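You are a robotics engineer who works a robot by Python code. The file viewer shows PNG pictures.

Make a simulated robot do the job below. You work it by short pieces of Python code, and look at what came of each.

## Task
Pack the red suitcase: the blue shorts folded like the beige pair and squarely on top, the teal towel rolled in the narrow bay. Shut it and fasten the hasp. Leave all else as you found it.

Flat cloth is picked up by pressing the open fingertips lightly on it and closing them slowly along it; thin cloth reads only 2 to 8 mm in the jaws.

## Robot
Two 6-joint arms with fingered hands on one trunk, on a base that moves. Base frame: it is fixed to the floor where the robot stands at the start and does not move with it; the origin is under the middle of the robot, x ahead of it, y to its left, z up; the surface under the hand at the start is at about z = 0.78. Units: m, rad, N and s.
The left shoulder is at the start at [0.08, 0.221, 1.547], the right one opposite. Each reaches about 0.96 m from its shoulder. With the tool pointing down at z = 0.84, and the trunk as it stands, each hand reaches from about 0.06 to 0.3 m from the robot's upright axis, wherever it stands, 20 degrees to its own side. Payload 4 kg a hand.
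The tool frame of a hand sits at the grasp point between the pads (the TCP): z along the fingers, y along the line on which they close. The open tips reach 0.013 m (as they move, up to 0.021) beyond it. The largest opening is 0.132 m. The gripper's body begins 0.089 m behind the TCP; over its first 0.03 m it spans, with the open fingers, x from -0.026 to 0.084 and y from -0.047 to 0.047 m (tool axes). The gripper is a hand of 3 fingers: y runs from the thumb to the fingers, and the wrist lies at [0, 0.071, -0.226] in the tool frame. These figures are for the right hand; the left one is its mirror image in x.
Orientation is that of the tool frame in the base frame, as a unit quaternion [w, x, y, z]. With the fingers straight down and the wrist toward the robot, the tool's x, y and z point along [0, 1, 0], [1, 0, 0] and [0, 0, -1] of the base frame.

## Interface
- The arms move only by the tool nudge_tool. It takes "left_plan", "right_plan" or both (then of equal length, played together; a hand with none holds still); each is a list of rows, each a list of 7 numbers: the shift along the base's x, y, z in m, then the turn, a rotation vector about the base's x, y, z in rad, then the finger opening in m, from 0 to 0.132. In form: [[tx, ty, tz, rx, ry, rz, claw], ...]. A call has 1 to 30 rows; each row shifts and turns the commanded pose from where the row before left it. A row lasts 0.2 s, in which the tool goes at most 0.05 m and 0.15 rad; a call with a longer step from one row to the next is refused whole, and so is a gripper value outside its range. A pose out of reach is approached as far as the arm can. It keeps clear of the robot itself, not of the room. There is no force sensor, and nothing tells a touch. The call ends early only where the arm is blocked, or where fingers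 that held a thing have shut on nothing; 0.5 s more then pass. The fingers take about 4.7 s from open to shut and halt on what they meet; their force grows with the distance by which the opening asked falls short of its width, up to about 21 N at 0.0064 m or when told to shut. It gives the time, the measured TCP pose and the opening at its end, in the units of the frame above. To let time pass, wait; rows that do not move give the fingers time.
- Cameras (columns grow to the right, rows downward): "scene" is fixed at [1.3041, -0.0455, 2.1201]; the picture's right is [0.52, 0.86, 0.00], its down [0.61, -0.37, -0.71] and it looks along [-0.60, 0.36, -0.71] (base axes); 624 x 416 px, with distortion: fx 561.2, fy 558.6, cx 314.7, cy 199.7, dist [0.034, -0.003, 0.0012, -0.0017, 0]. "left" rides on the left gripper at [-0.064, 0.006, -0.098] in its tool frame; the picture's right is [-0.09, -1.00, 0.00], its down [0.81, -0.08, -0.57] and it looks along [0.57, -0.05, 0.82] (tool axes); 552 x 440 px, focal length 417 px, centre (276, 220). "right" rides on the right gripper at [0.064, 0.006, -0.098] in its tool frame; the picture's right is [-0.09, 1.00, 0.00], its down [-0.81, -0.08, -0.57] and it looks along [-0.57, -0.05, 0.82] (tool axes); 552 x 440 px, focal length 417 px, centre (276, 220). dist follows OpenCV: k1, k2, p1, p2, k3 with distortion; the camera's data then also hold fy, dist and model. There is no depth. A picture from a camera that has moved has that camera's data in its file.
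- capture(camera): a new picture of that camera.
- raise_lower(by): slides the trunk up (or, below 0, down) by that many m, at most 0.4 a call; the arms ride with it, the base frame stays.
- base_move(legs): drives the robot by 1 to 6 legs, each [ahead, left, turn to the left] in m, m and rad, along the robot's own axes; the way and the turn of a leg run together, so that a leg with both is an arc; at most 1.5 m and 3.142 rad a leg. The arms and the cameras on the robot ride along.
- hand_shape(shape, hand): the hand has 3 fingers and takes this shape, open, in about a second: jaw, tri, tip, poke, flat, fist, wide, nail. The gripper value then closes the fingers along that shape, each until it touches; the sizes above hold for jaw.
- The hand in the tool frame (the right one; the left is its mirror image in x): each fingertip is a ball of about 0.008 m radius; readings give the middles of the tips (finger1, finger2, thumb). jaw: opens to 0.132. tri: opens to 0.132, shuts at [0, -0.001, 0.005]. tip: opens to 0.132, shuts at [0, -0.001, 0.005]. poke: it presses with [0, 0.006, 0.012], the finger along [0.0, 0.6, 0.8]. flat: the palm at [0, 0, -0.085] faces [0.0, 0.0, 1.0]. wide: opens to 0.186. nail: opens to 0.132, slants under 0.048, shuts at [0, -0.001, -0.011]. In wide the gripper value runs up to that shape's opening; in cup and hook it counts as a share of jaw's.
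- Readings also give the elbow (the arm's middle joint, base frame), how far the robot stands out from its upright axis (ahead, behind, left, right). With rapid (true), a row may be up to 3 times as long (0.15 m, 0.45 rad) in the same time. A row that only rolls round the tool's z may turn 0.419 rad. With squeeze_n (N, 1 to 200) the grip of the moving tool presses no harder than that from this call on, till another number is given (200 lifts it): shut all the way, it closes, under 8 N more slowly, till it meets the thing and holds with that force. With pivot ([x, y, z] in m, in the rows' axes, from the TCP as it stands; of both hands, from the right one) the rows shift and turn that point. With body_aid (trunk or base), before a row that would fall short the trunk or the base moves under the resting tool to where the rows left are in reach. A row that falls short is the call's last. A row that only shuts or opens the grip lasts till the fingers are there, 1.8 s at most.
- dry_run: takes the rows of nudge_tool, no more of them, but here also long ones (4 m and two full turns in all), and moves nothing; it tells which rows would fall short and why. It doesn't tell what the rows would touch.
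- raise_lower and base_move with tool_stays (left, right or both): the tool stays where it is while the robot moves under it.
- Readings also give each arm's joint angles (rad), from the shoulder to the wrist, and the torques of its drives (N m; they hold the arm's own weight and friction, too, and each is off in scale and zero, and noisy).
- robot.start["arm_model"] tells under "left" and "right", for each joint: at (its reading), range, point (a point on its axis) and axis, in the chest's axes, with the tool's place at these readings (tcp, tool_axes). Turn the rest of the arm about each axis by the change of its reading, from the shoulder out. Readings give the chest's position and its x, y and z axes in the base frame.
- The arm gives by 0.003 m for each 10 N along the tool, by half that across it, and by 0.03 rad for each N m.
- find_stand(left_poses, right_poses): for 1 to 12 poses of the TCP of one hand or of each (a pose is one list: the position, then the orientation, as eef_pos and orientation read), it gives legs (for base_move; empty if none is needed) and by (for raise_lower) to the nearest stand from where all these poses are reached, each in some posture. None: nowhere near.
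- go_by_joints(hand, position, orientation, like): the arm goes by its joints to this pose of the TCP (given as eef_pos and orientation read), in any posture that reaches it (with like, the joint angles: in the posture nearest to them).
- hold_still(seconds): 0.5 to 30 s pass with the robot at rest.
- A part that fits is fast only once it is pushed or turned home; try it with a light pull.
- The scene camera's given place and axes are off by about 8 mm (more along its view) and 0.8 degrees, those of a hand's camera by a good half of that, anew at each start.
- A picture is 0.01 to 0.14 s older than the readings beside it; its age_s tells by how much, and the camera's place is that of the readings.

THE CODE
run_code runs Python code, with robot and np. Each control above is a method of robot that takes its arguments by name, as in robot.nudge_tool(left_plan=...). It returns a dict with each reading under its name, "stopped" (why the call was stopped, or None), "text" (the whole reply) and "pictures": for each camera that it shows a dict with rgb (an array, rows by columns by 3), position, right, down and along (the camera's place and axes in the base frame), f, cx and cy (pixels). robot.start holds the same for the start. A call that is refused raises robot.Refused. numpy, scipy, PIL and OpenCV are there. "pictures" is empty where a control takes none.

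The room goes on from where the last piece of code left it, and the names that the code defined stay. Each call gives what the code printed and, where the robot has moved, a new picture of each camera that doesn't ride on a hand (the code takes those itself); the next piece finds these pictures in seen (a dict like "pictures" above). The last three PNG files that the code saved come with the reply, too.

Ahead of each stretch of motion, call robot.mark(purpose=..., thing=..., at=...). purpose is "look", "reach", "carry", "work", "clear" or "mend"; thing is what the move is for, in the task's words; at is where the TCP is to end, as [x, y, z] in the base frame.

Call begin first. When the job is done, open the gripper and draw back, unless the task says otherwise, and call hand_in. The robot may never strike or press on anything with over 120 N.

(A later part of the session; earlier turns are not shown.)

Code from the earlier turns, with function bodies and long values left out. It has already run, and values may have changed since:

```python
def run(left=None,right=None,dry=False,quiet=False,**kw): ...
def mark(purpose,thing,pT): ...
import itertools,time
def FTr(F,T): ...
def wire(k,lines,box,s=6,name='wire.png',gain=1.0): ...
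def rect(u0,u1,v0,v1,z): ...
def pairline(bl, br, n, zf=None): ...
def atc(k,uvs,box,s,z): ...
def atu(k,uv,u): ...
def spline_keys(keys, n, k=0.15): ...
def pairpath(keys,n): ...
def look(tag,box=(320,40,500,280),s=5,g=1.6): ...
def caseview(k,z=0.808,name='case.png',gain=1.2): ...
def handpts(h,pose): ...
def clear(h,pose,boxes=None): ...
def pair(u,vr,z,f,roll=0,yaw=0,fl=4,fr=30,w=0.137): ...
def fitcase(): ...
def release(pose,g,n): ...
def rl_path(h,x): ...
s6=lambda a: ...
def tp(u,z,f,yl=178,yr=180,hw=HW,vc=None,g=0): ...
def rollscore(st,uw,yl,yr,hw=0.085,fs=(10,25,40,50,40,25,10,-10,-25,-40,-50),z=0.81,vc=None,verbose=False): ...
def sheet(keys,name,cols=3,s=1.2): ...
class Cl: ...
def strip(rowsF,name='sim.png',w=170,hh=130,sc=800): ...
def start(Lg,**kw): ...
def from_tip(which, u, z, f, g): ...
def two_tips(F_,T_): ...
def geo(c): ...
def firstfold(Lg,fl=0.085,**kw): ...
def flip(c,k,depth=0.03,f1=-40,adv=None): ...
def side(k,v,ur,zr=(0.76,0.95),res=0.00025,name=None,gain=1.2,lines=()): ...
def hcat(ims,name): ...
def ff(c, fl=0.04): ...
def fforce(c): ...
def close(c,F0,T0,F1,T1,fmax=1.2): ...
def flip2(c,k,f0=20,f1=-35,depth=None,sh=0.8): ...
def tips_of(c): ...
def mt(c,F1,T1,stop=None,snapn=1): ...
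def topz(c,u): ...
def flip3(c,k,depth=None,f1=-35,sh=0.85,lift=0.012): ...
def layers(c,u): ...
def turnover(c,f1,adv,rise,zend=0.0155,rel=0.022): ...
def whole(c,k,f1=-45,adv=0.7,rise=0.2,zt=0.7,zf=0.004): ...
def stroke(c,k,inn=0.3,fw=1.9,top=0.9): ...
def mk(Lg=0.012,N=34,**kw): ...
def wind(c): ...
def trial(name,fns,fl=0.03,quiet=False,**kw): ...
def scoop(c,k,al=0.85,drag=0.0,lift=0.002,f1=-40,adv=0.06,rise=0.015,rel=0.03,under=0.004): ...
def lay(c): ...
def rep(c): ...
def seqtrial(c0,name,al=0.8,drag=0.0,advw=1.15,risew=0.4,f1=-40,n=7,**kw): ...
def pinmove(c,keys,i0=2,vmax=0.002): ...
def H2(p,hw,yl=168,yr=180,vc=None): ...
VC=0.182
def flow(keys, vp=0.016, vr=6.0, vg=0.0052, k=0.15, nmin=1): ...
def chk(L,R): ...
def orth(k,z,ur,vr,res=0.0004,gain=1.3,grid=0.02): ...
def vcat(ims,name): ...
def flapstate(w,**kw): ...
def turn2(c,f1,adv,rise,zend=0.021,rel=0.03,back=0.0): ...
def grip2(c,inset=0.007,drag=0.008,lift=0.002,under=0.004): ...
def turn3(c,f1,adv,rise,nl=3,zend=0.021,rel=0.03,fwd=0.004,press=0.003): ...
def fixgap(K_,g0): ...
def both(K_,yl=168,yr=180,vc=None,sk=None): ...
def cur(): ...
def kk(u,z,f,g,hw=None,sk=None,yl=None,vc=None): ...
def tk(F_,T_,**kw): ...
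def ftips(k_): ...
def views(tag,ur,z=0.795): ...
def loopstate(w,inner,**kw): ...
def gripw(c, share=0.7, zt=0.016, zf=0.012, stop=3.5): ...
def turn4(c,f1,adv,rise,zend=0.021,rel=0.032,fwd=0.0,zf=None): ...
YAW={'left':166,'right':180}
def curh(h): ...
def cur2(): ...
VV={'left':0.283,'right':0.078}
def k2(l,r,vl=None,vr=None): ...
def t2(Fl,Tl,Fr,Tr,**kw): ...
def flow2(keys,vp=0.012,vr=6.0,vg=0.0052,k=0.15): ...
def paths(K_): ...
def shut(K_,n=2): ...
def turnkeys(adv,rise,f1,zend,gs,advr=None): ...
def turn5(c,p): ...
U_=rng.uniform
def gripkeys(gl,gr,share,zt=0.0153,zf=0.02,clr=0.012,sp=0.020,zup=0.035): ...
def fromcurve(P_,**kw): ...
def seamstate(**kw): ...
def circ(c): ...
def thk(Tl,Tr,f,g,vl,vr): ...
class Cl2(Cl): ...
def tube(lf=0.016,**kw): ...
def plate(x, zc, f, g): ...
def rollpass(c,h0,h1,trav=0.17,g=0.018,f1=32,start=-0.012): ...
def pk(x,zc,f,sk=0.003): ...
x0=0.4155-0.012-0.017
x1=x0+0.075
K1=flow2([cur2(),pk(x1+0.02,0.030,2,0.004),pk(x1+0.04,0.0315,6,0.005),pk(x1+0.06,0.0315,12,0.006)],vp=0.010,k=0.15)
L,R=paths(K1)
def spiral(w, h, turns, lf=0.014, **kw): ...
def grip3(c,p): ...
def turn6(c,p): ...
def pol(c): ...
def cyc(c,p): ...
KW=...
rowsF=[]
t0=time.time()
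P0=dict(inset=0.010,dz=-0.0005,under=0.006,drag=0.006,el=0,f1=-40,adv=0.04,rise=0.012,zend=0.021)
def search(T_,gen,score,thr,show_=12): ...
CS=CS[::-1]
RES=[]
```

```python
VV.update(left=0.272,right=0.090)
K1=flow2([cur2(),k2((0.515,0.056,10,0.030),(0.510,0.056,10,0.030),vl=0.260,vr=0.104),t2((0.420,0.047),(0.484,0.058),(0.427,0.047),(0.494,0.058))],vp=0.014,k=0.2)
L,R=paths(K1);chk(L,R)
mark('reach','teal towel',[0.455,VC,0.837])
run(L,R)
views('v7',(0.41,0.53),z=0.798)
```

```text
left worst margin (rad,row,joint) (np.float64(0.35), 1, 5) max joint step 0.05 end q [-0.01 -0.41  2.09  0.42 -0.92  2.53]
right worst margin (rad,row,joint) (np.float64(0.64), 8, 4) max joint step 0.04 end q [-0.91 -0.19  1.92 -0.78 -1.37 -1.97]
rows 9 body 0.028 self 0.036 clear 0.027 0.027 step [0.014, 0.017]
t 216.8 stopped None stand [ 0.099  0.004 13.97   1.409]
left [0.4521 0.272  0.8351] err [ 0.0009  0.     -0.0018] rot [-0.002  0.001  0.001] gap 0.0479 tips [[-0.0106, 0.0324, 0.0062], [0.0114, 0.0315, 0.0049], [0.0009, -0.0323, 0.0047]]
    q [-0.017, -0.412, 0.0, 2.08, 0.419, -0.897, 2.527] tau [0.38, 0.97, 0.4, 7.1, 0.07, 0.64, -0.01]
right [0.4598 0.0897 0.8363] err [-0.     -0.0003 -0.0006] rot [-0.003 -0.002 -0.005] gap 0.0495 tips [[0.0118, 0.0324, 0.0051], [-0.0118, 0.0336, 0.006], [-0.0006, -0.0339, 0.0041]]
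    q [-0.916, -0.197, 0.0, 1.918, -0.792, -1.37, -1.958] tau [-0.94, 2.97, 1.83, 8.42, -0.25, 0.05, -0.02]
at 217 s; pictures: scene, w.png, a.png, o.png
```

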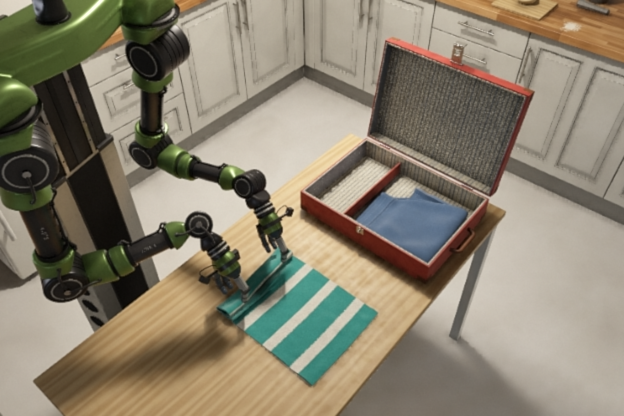

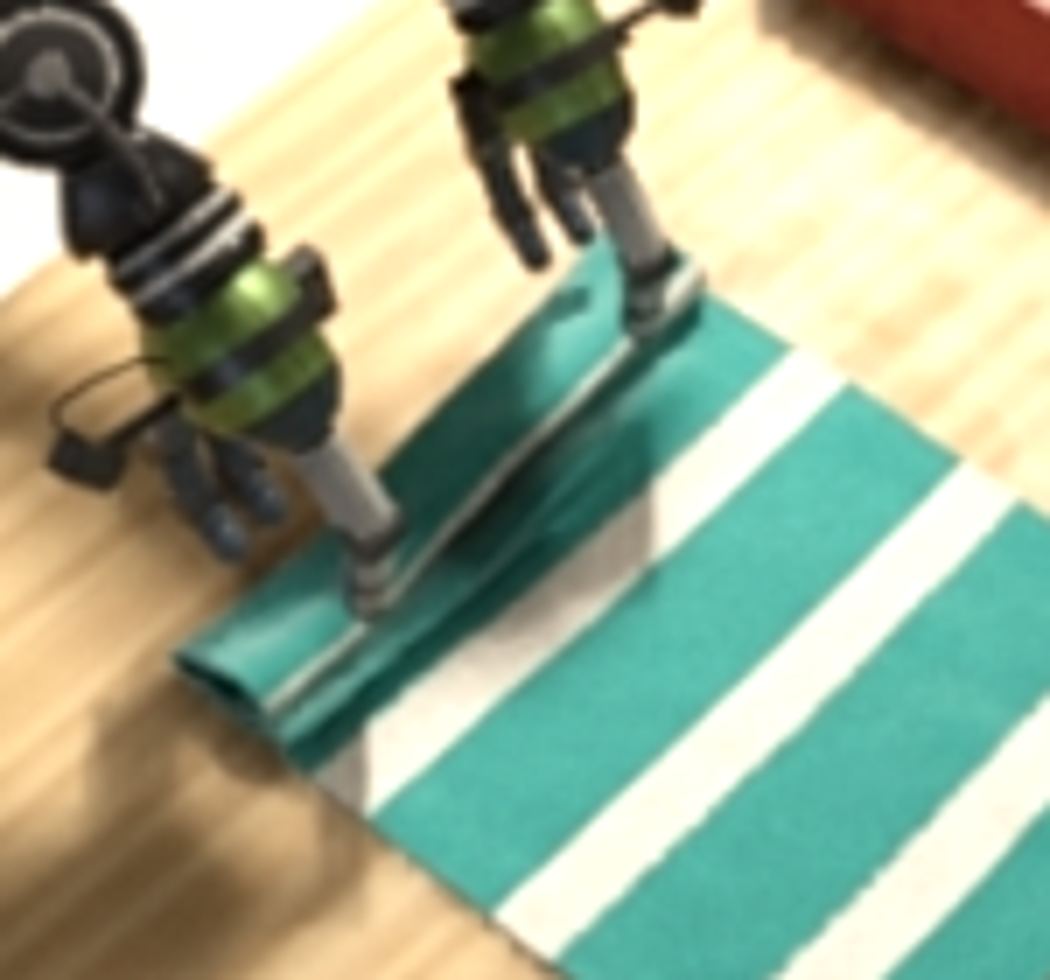

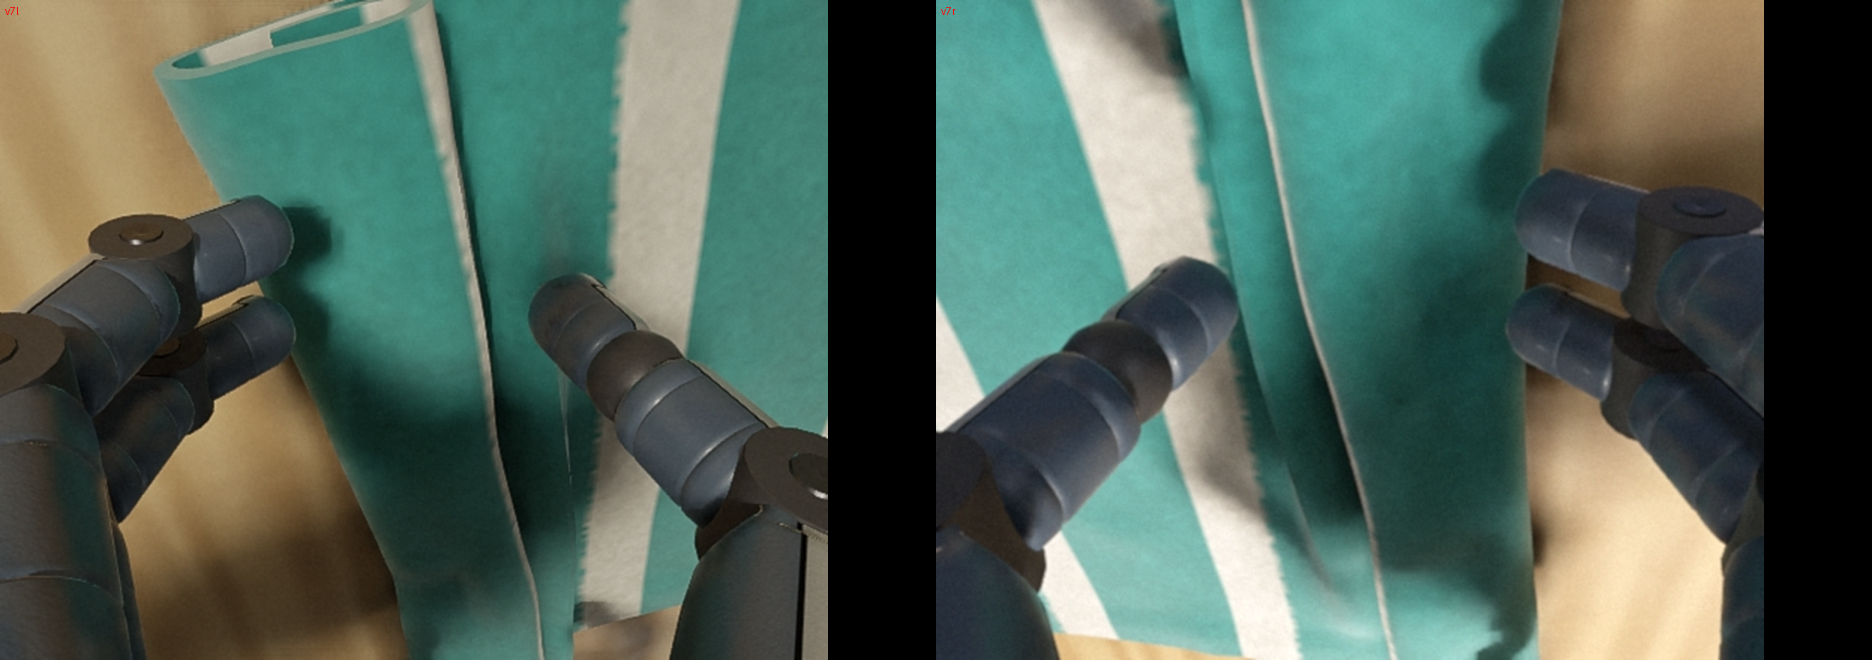

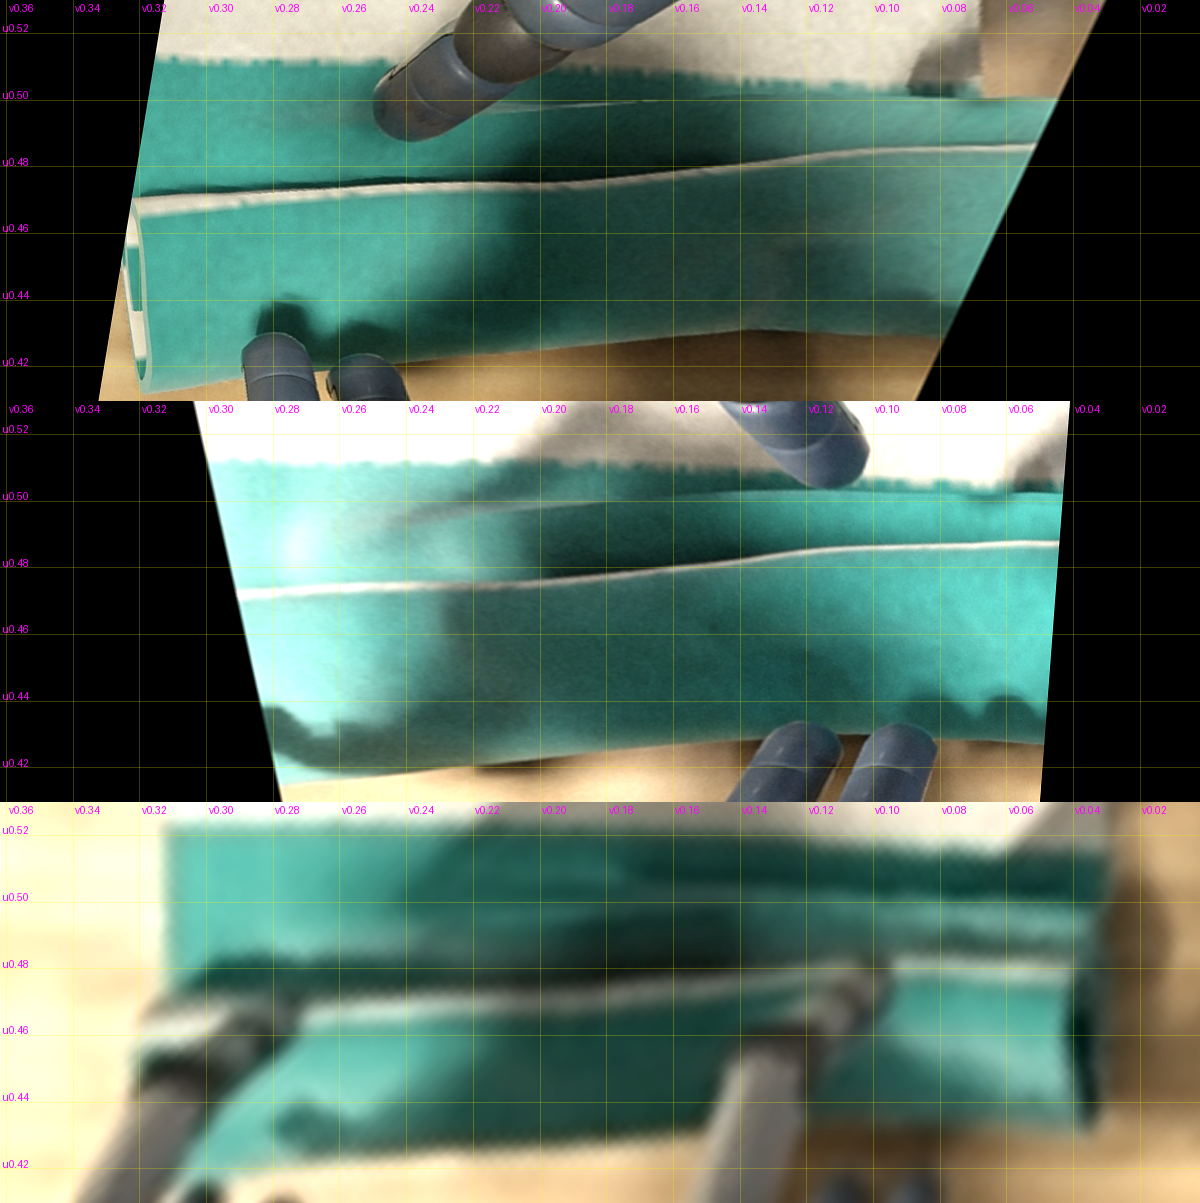

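```python
def scoopkeys(gl,gr,zT,inset=0.007,under=0.004,drag=0.004,el=8,sp=0.022,zup=0.035):
    Up=[];A_=[];M_=[];B_=[];an=np.radians(el)
    for un,uf in (gl,gr):
        uT=uf-inset;F0=un-0.014
        Up+=[(F0,zup),(uT,zup+zT-0.010)];A_+=[(F0,0.0102),(uT,zT)];M_+=[(un+under-drag/2,0.0102),(uT-drag/2,zT)];B_+=[(uT-drag-sp*np.cos(an),zT+sp*np.sin(an)),(uT-drag,zT+0.001)]
    K1=flow2([cur2(),t2(*Up),t2(*A_)],vp=0.009,k=0.25);K2=flow2([t2(*A_),t2(*M_),t2(*B_)],vg=0.005,vr=5,k=0.01)
    return shut(np.vstack([K1,K2]),1)
K_=scoopkeys((0.417,0.474),(0.429,0.486),0.0228,zup=0.03);L,R=paths(K_);chk(L,R)
mark('reach','teal towel',[0.46,VC,0.808])
run(L,R,squeeze_n=10)
views('v8',(0.41,0.53),z=0.805)
```

```text
left worst margin (rad,row,joint) (np.float64(0.32), 15, 5) max joint step 0.14 end q [-0.06 -0.24  1.95  0.28 -1.16  2.68]
right worst margin (rad,row,joint) (np.float64(0.63), 15, 4) max joint step 0.13 end q [-0.74 -0.11  1.83 -0.5  -1.38 -2.15]
rows 17 body 0.016 self 0.066 clear 0.0 0.001 step [0.008, 0.106]
t 221.1 stopped None stand [ 0.1    0.004 13.97   1.409]
left [0.4534 0.2719 0.8074] err [ 0.0009 -0.0001 -0.0019] rot [-0.002  0.007  0.001] gap 0.0155 tips [[-0.0121, 0.0125, 0.0035], [0.0119, 0.0135, 0.004], [0.0002, -0.0127, 0.0019]]
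    q [-0.063, -0.25, 0.0, 1.939, 0.279, -1.152, 2.683] tau [-0.36, 4.57, 0.48, 6.8, 0.07, 0.53, -0.04]
right [0.4646 0.0901 0.8081] err [ 0.0001  0.0001 -0.0012] rot [-0.001 -0.004 -0.005] gap 0.0139 tips [[0.0123, 0.0126, 0.0048], [-0.0124, 0.0121, 0.0046], [0.0, -0.0112, 0.002]]
    q [-0.747, -0.122, 0.0, 1.824, -0.511, -1.368, -2.126] tau [-1.11, 4.87, 1.7, 8.42, -0.19, 0.02, -0.05]
at 221 s; pictures: scene, w.png, a.png, o.png
```

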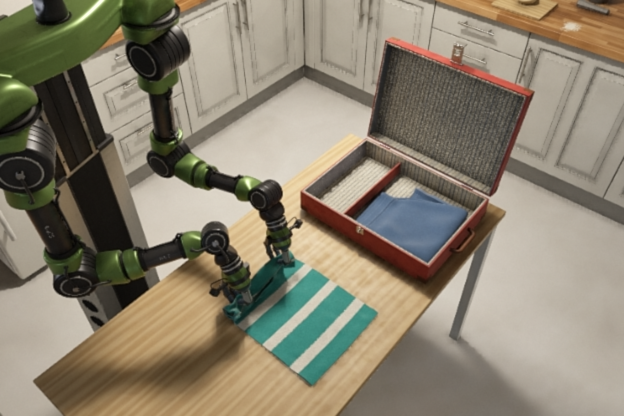

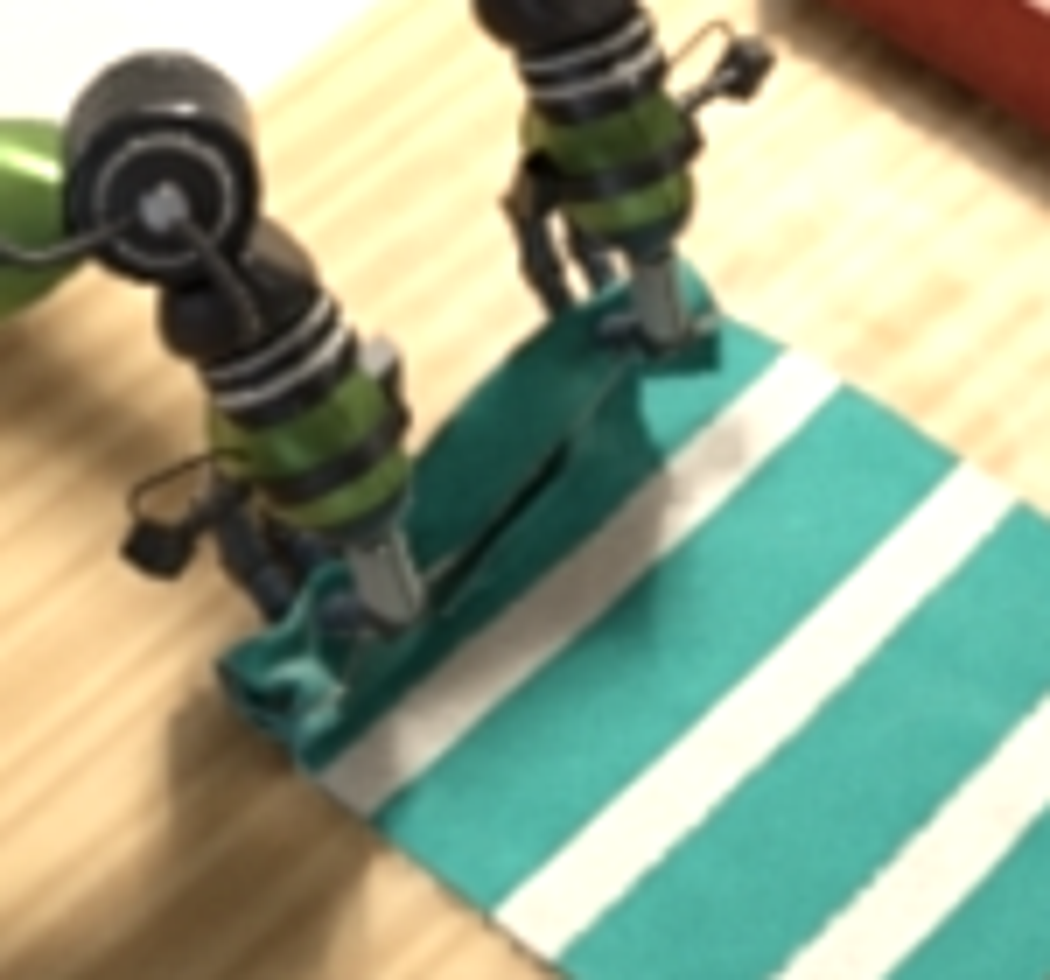

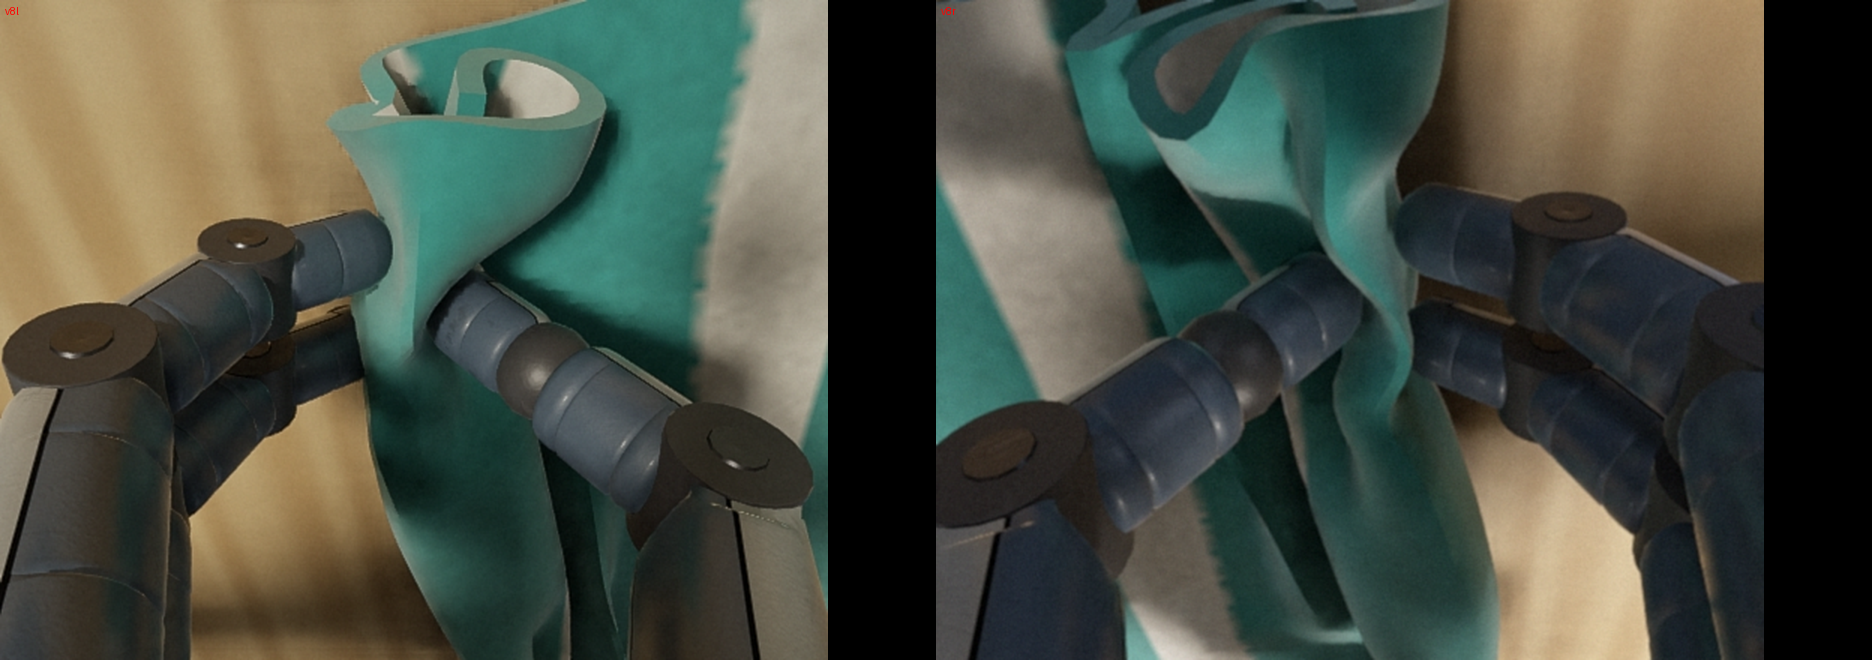

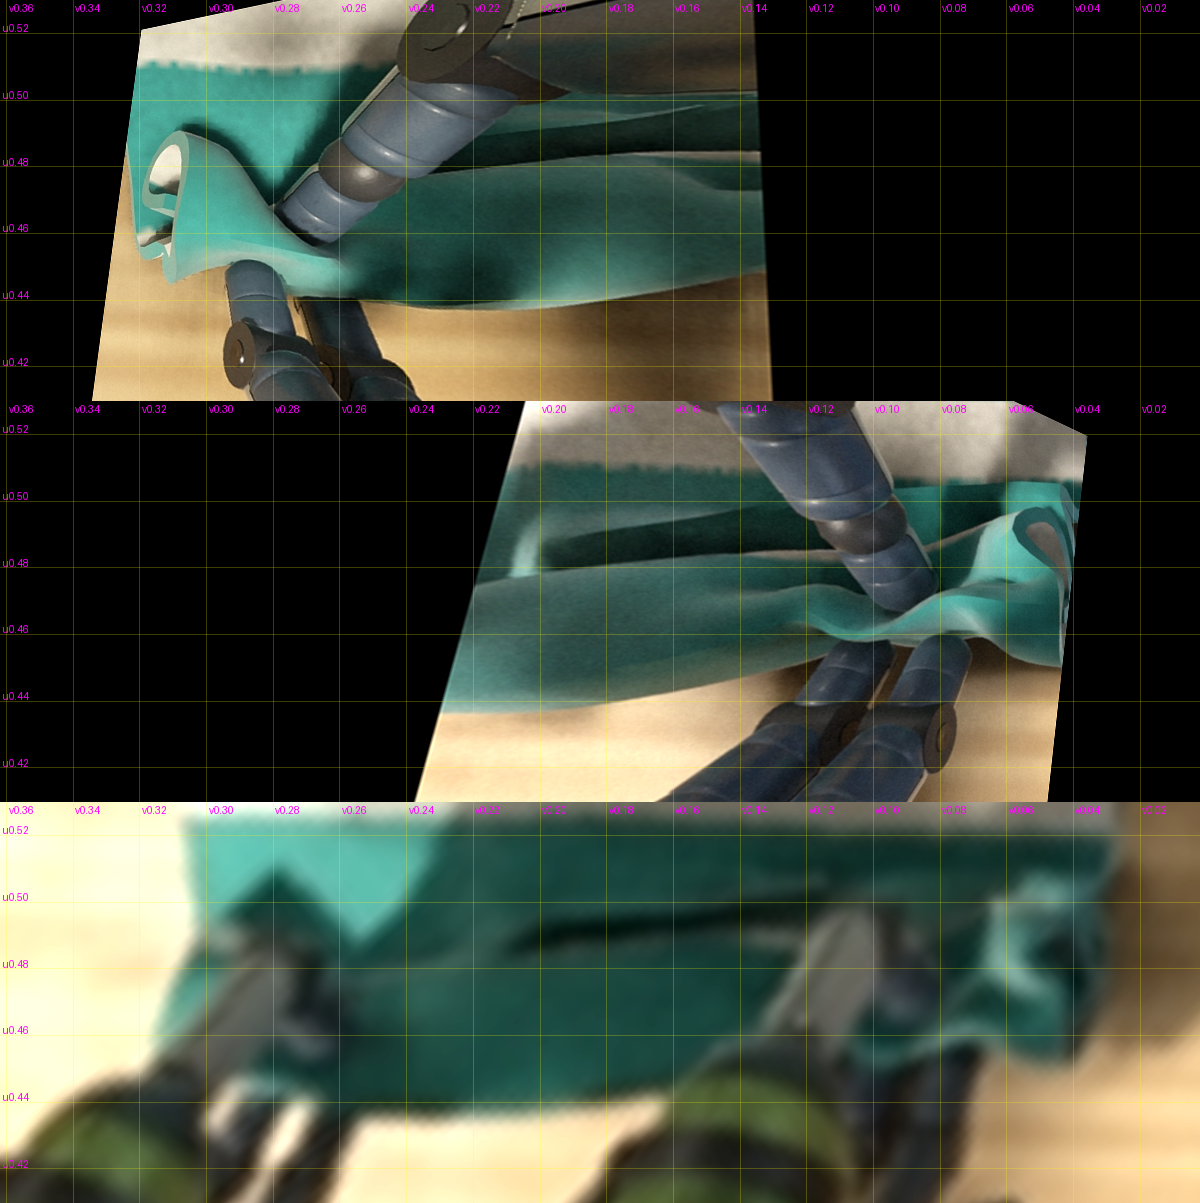

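```python
K_=flow2([cur2(),k2((0.444,0.036,-12,0),(0.445,0.036,-12,0)),k2((0.444,0.049,-20,0),(0.440,0.049,-20,0)),k2((0.460,0.053,-32,0),(0.455,0.053,-32,0))],vp=0.008,k=0.2)
L,R=paths(K_);chk(L,R)
mark('work','teal towel',[0.458,VC,0.833])
run(L,R)
views('v9',(0.41,0.53),z=0.805)
```

```text
left worst margin (rad,row,joint) (np.float64(0.17), 7, 5) max joint step 0.1 end q [-0.11  0.06  1.69  0.17 -1.65  2.84]
right worst margin (rad,row,joint) (np.float64(0.34), 7, 4) max joint step 0.08 end q [-0.53  0.06  1.7  -0.1  -1.66 -2.38]
rows 8 body 0.01 self 0.063 clear 0.016 0.016 step [0.008, 0.09]
t 223.5 stopped None stand [ 0.1    0.004 13.97   1.409]
left [0.4606 0.2722 0.8316] err [ 0.0006  0.0002 -0.0014] rot [-0.001  0.003  0.002] gap 0.0152 tips [[-0.0121, 0.0125, 0.0035], [0.0119, 0.0135, 0.004], [-0.0005, -0.0104, 0.0011]]
    q [-0.115, 0.054, 0.0, 1.693, 0.171, -1.644, 2.838] tau [0.37, 10.84, 0.35, 6.6, -0.05, 0.11, -0.04]
right [0.4547 0.089  0.8327] err [-0.0003 -0.001  -0.0003] rot [-0.002 -0.002 -0.005] gap 0.0125 tips [[0.0123, 0.0126, 0.0048], [-0.0124, 0.0121, 0.0046], [-0.0004, -0.0097, 0.0022]]
    q [-0.538, 0.045, 0.0, 1.71, -0.103, -1.655, -2.37] tau [-0.6, 8.41, 1.7, 8.01, 0.18, -0.24, -0.11]
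at 223 s; pictures: scene, w.png, a.png, o.png
```

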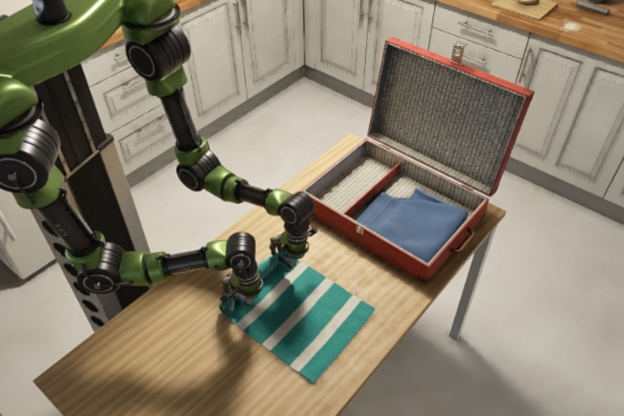

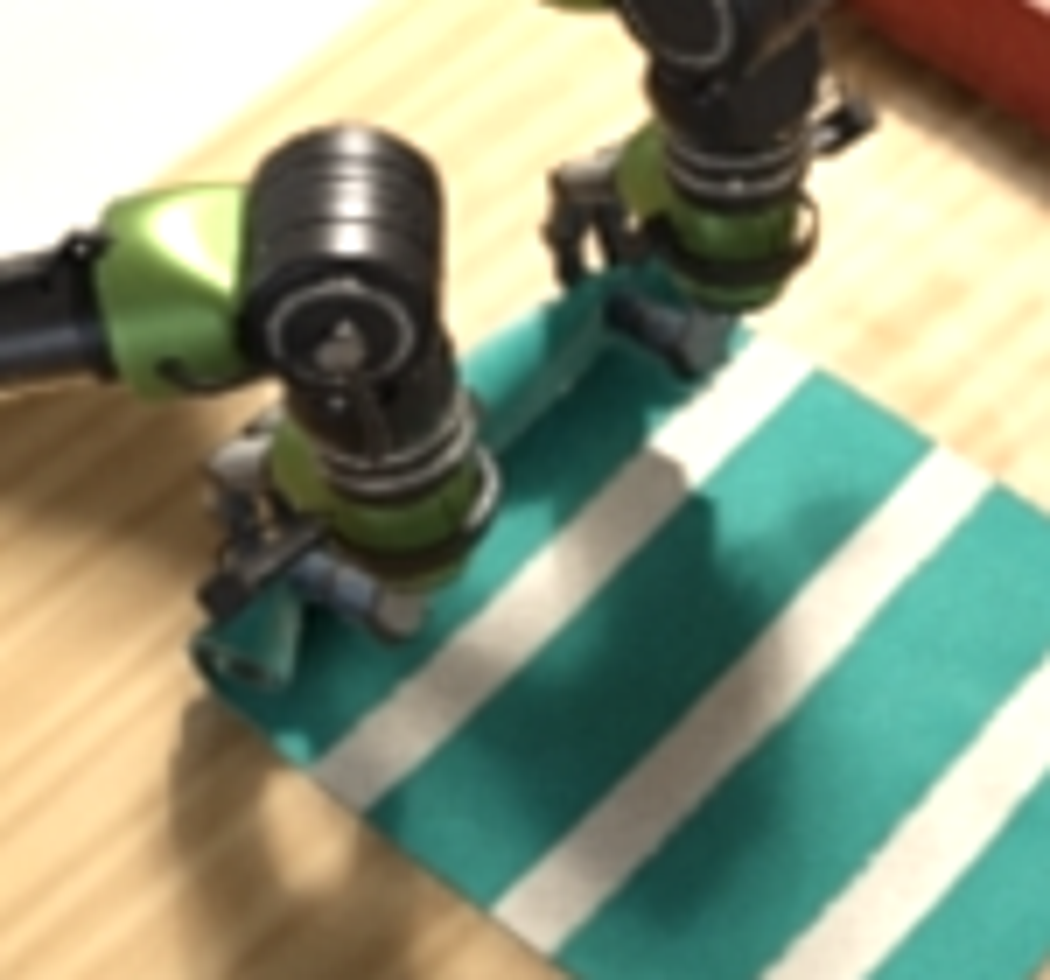

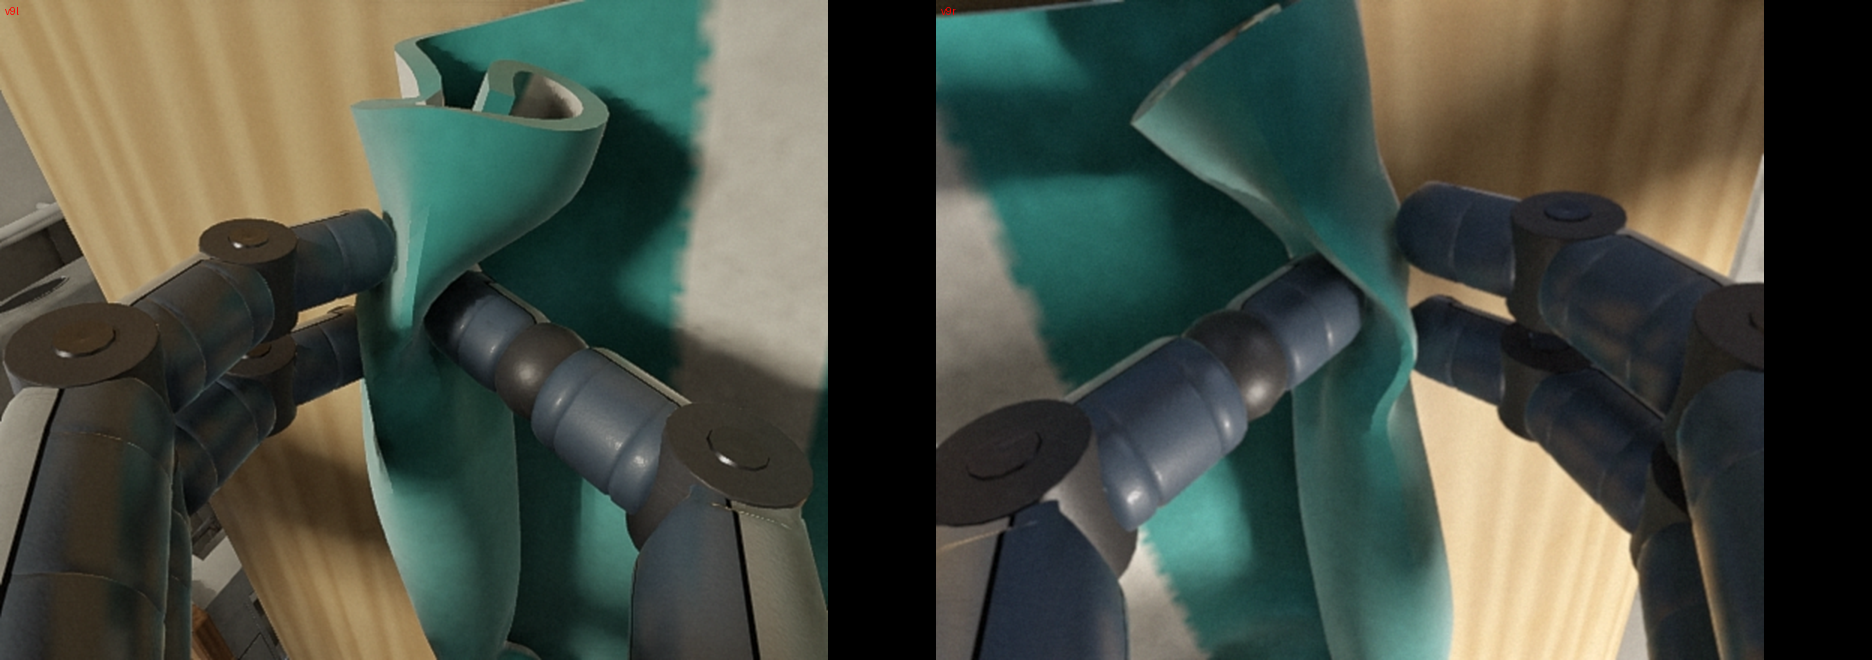

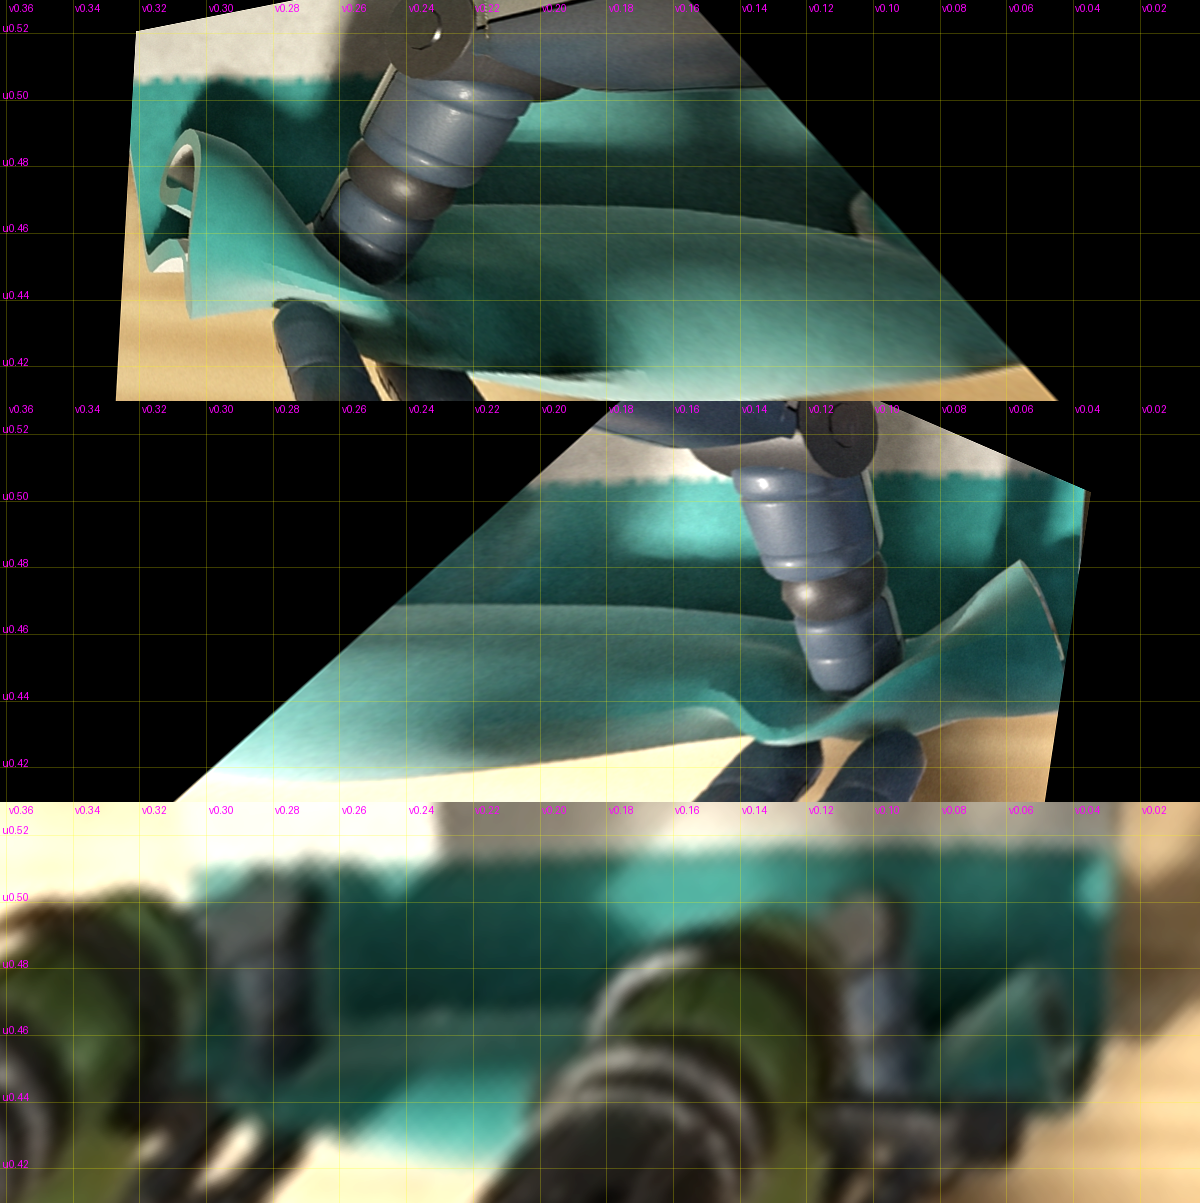

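```python
YAW['left']=164
K_=flow2([cur2(),k2((0.483,0.056,-47,0),(0.481,0.056,-47,0)),k2((0.503,0.047,-52,0),(0.503,0.047,-52,0))],vp=0.008,k=0.2)
L,R=paths(K_);chk(L,R)
mark('work','teal towel',[0.503,VC,0.827])
run(L,R)
views('w7',(0.44,0.56),z=0.805)
```

```text
left worst margin (rad,row,joint) (np.float64(0.15), 4, 5) max joint step 0.1 end q [-0.14  0.4   1.11  0.16 -1.76  2.85]
right worst margin (rad,row,joint) (np.float64(0.25), 4, 4) max joint step 0.08 end q [-0.36  0.33  1.23  0.12 -1.73 -2.53]
rows 8 body 0.013 self 0.062 clear 0.02 0.019 step [0.006, 0.079]
t 225.6 stopped None stand [ 0.102  0.005 13.97   1.409]
left [0.5042 0.2721 0.8256] err [ 0.0012  0.0001 -0.0014] rot [-0.     0.001  0.004] gap 0.0152 tips [[-0.0121, 0.0125, 0.0035], [0.0119, 0.0135, 0.004], [-0.0005, -0.0104, 0.0011]]
    q [-0.138, 0.393, 0.0, 1.121, 0.157, -1.754, 2.854] tau [-1.24, 16.13, 0.33, 6.22, -0.13, -0.24, -0.02]
right [0.5027 0.0897 0.8259] err [-0.0003 -0.0003 -0.0011] rot [-0.004 -0.003 -0.001] gap 0.0122 tips [[0.0123, 0.0126, 0.0048], [-0.0124, 0.0121, 0.0046], [-0.0004, -0.0097, 0.0022]]
    q [-0.363, 0.311, 0.0, 1.251, 0.115, -1.73, -2.524] tau [-0.98, 12.93, 1.71, 7.79, 0.33, -0.54, -0.07]
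at 226 s; pictures: scene, w.png, a.png, o.png
```

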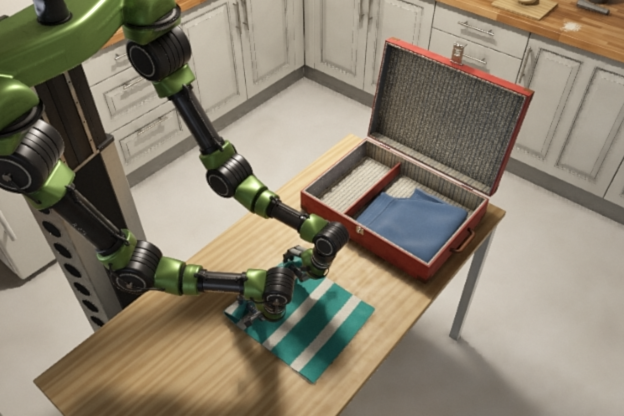

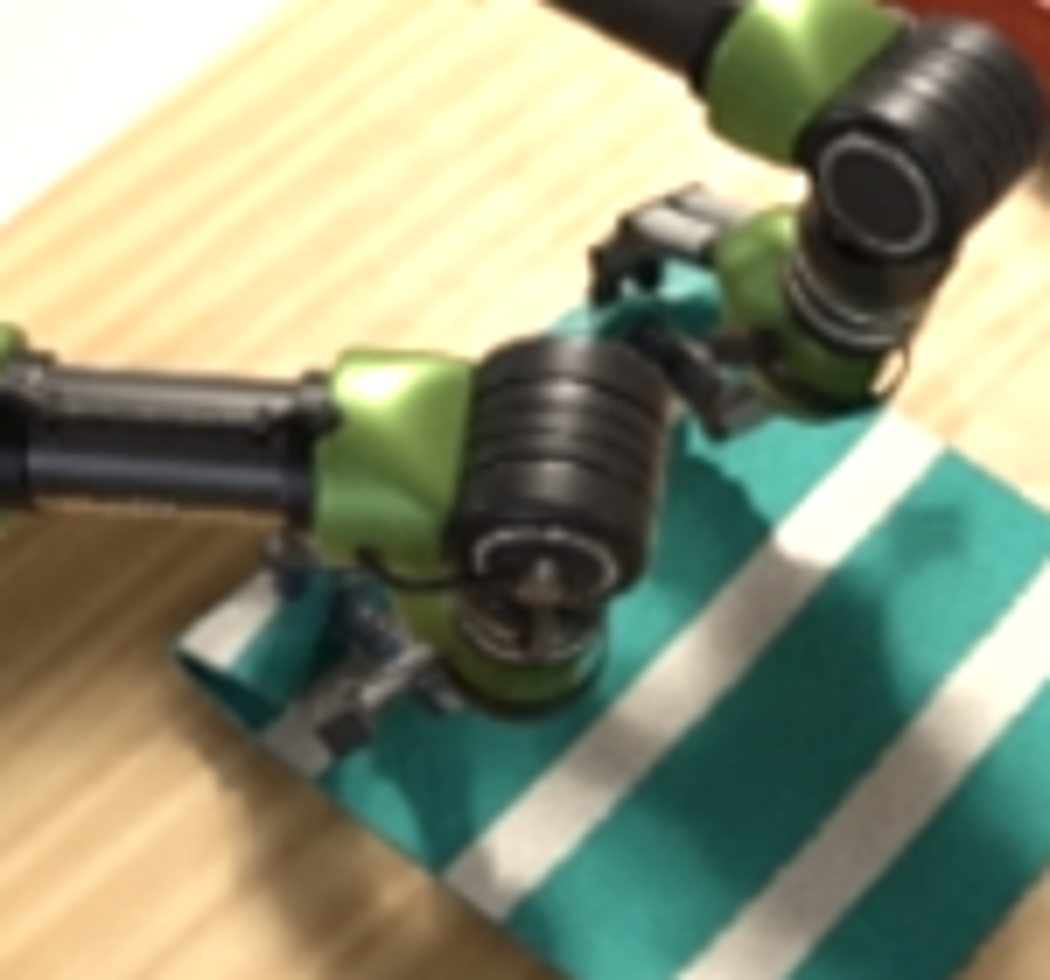

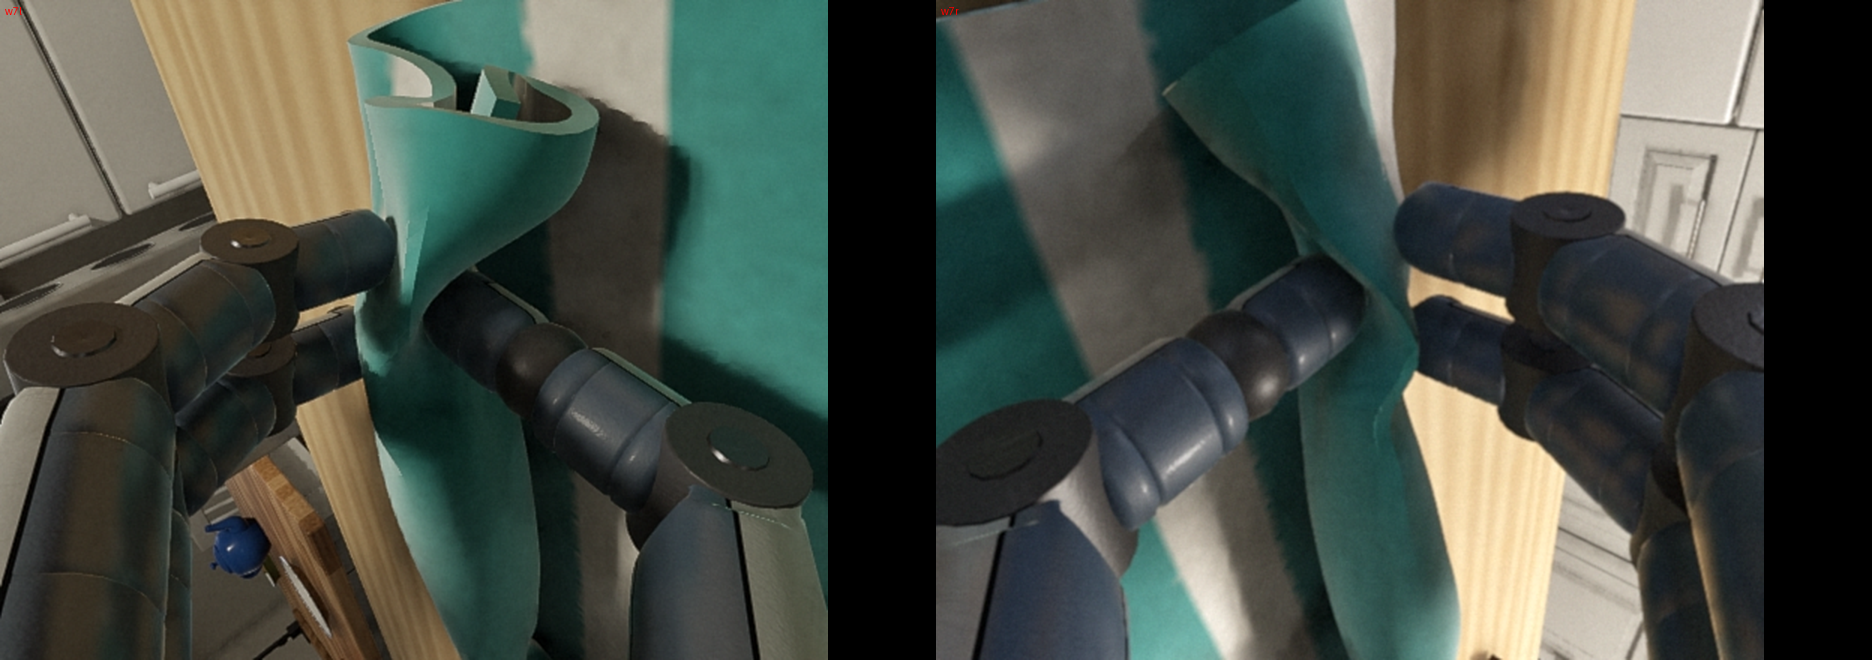

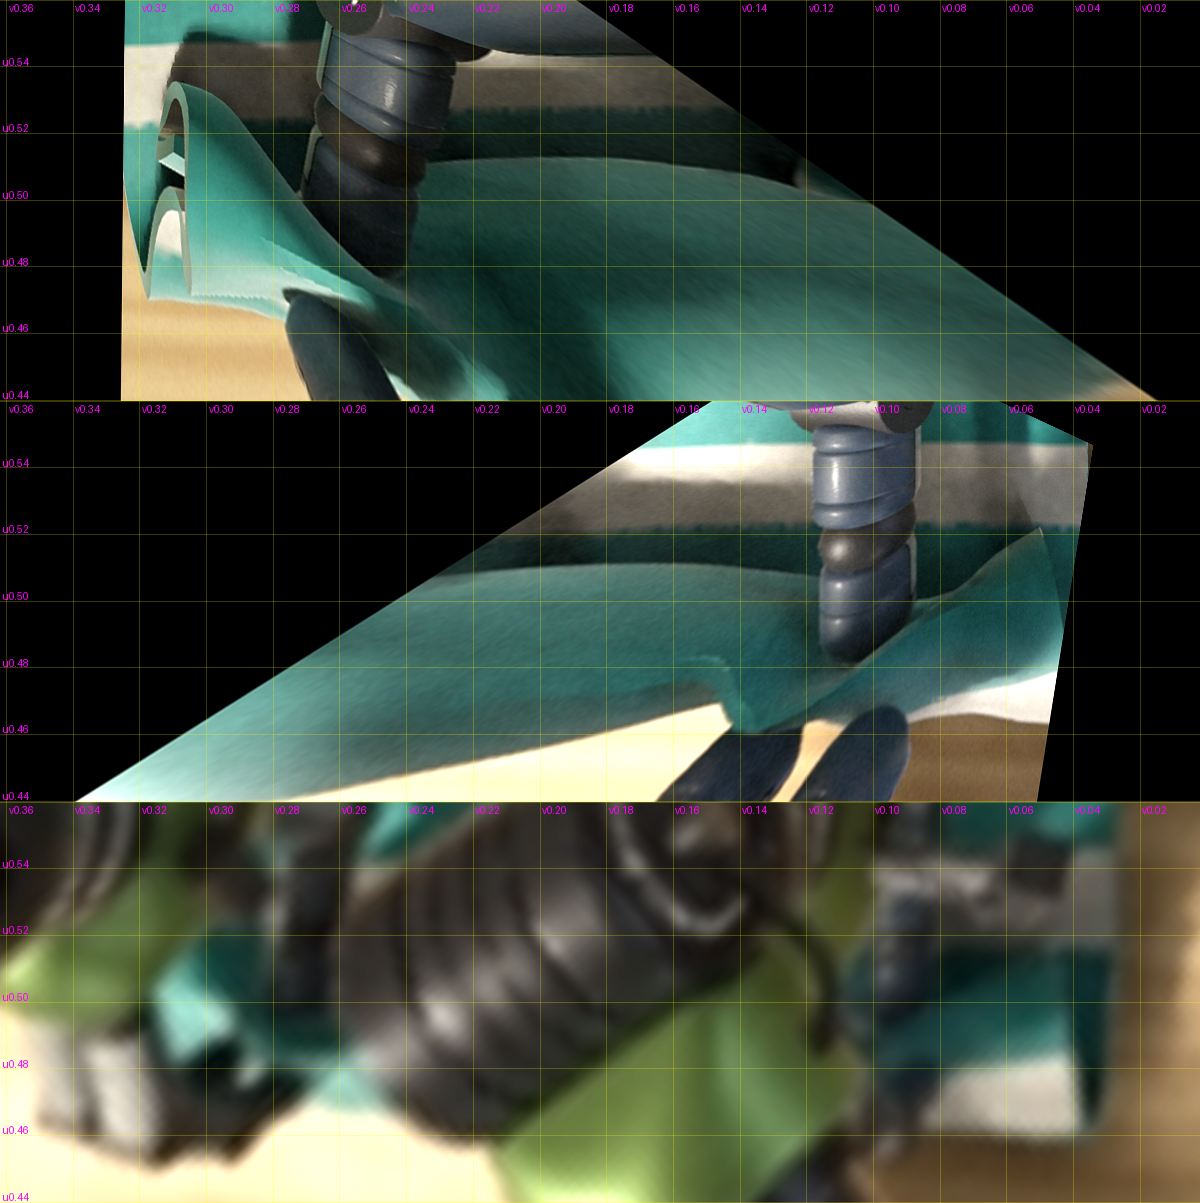

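```python
def sideexit(K0,gl,gr,f0,vl=0.346,vr=0.022,gend=0.056,up=0.034):
    e=list(K0[-1]);Tl=ftips((*e[:3],gl))[1];Tr=ftips((*e[6:9],gr))[1];e[3]=gl;e[9]=gr;g=max(gl,gr);a,b=e[4],e[10]
    ks=[e,thk(Tl,Tr,f0+2,g+0.009,a+0.002,b-0.002),thk(Tl,Tr,f0+5,g+0.018,(a+vl)/2,(b+vr)/2),thk(Tl,Tr,f0+9,g+0.03,vl,vr),thk(Tl+[0.010,0.016],Tr+[0.010,0.016],-18,max(g+0.03,gend-0.003),vl+0.005,vr-0.005),thk(Tl+[0.018,up],Tr+[0.018,up],0,max(g+0.03,gend),vl-0.006,vr+0.004)]
    return np.vstack([K0,flow2(ks,vp=0.012,k=0.08)])
K0=flow2([cur2(),k2((0.507,0.0375,-45,0),(0.507,0.037,-45,0))],vp=0.006,k=0.25)
K_=sideexit(K0,0.0152,0.0125,-45);L,R=paths(K_);chk(L,R);print([round(float(p[2]),4) for p in R])
mark('clear','teal towel',[0.50,VC,0.835])
run(L,R)
views('w8',(0.43,0.55),z=0.80)
```

```text
left worst margin (rad,row,joint) (np.float64(0.16), 0, 5) max joint step 0.1 end q [ 0.14 -0.13  1.92  0.43 -1.24  2.46]
right worst margin (rad,row,joint) (np.float64(0.29), 0, 4) max joint step 0.1 end q [-0.6  -0.23  2.02 -0.52 -1.31 -2.29]
rows 19 body 0.021 self 0.062 clear 0.012 0.011 step [0.013, 0.112]
[0.0, 0.0, 0.0, 0.0156, 0.0207, 0.0248, 0.0279, 0.0279, 0.0334, 0.0371, 0.041, 0.0445, 0.0445, 0.0502, 0.0502, 0.0538, 0.0538, 0.0538, 0.0538]
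t 229.9 stopped None stand [ 0.1    0.004 13.97   1.409]
left [0.4985 0.3399 0.84  ] err [ 0.0016 -0.0001 -0.0018] rot [-0.003  0.005  0.001] gap 0.0535 tips [[-0.0121, 0.0354, 0.0049], [0.0123, 0.0347, 0.0057], [0.0006, -0.0358, 0.0041]]
    q [0.134, -0.131, 0.0, 1.911, 0.431, -1.23, 2.454] tau [0.25, 6.95, -0.09, 7.37, 0.3, 0.62, -0.1]
right [0.4957 0.0254 0.8412] err [-0.0002 -0.0006 -0.001 ] rot [-0.003  0.    -0.007] gap 0.0531 tips [[0.0123, 0.0348, 0.0044], [-0.0119, 0.0347, 0.0054], [-0.0005, -0.035, 0.004]]
    q [-0.599, -0.236, 0.0, 2.009, -0.527, -1.306, -2.276] tau [-1.49, 2.31, 1.86, 8.87, -0.18, 0.19, -0.03]
at 230 s; pictures: scene, w.png, a.png, o.png
```

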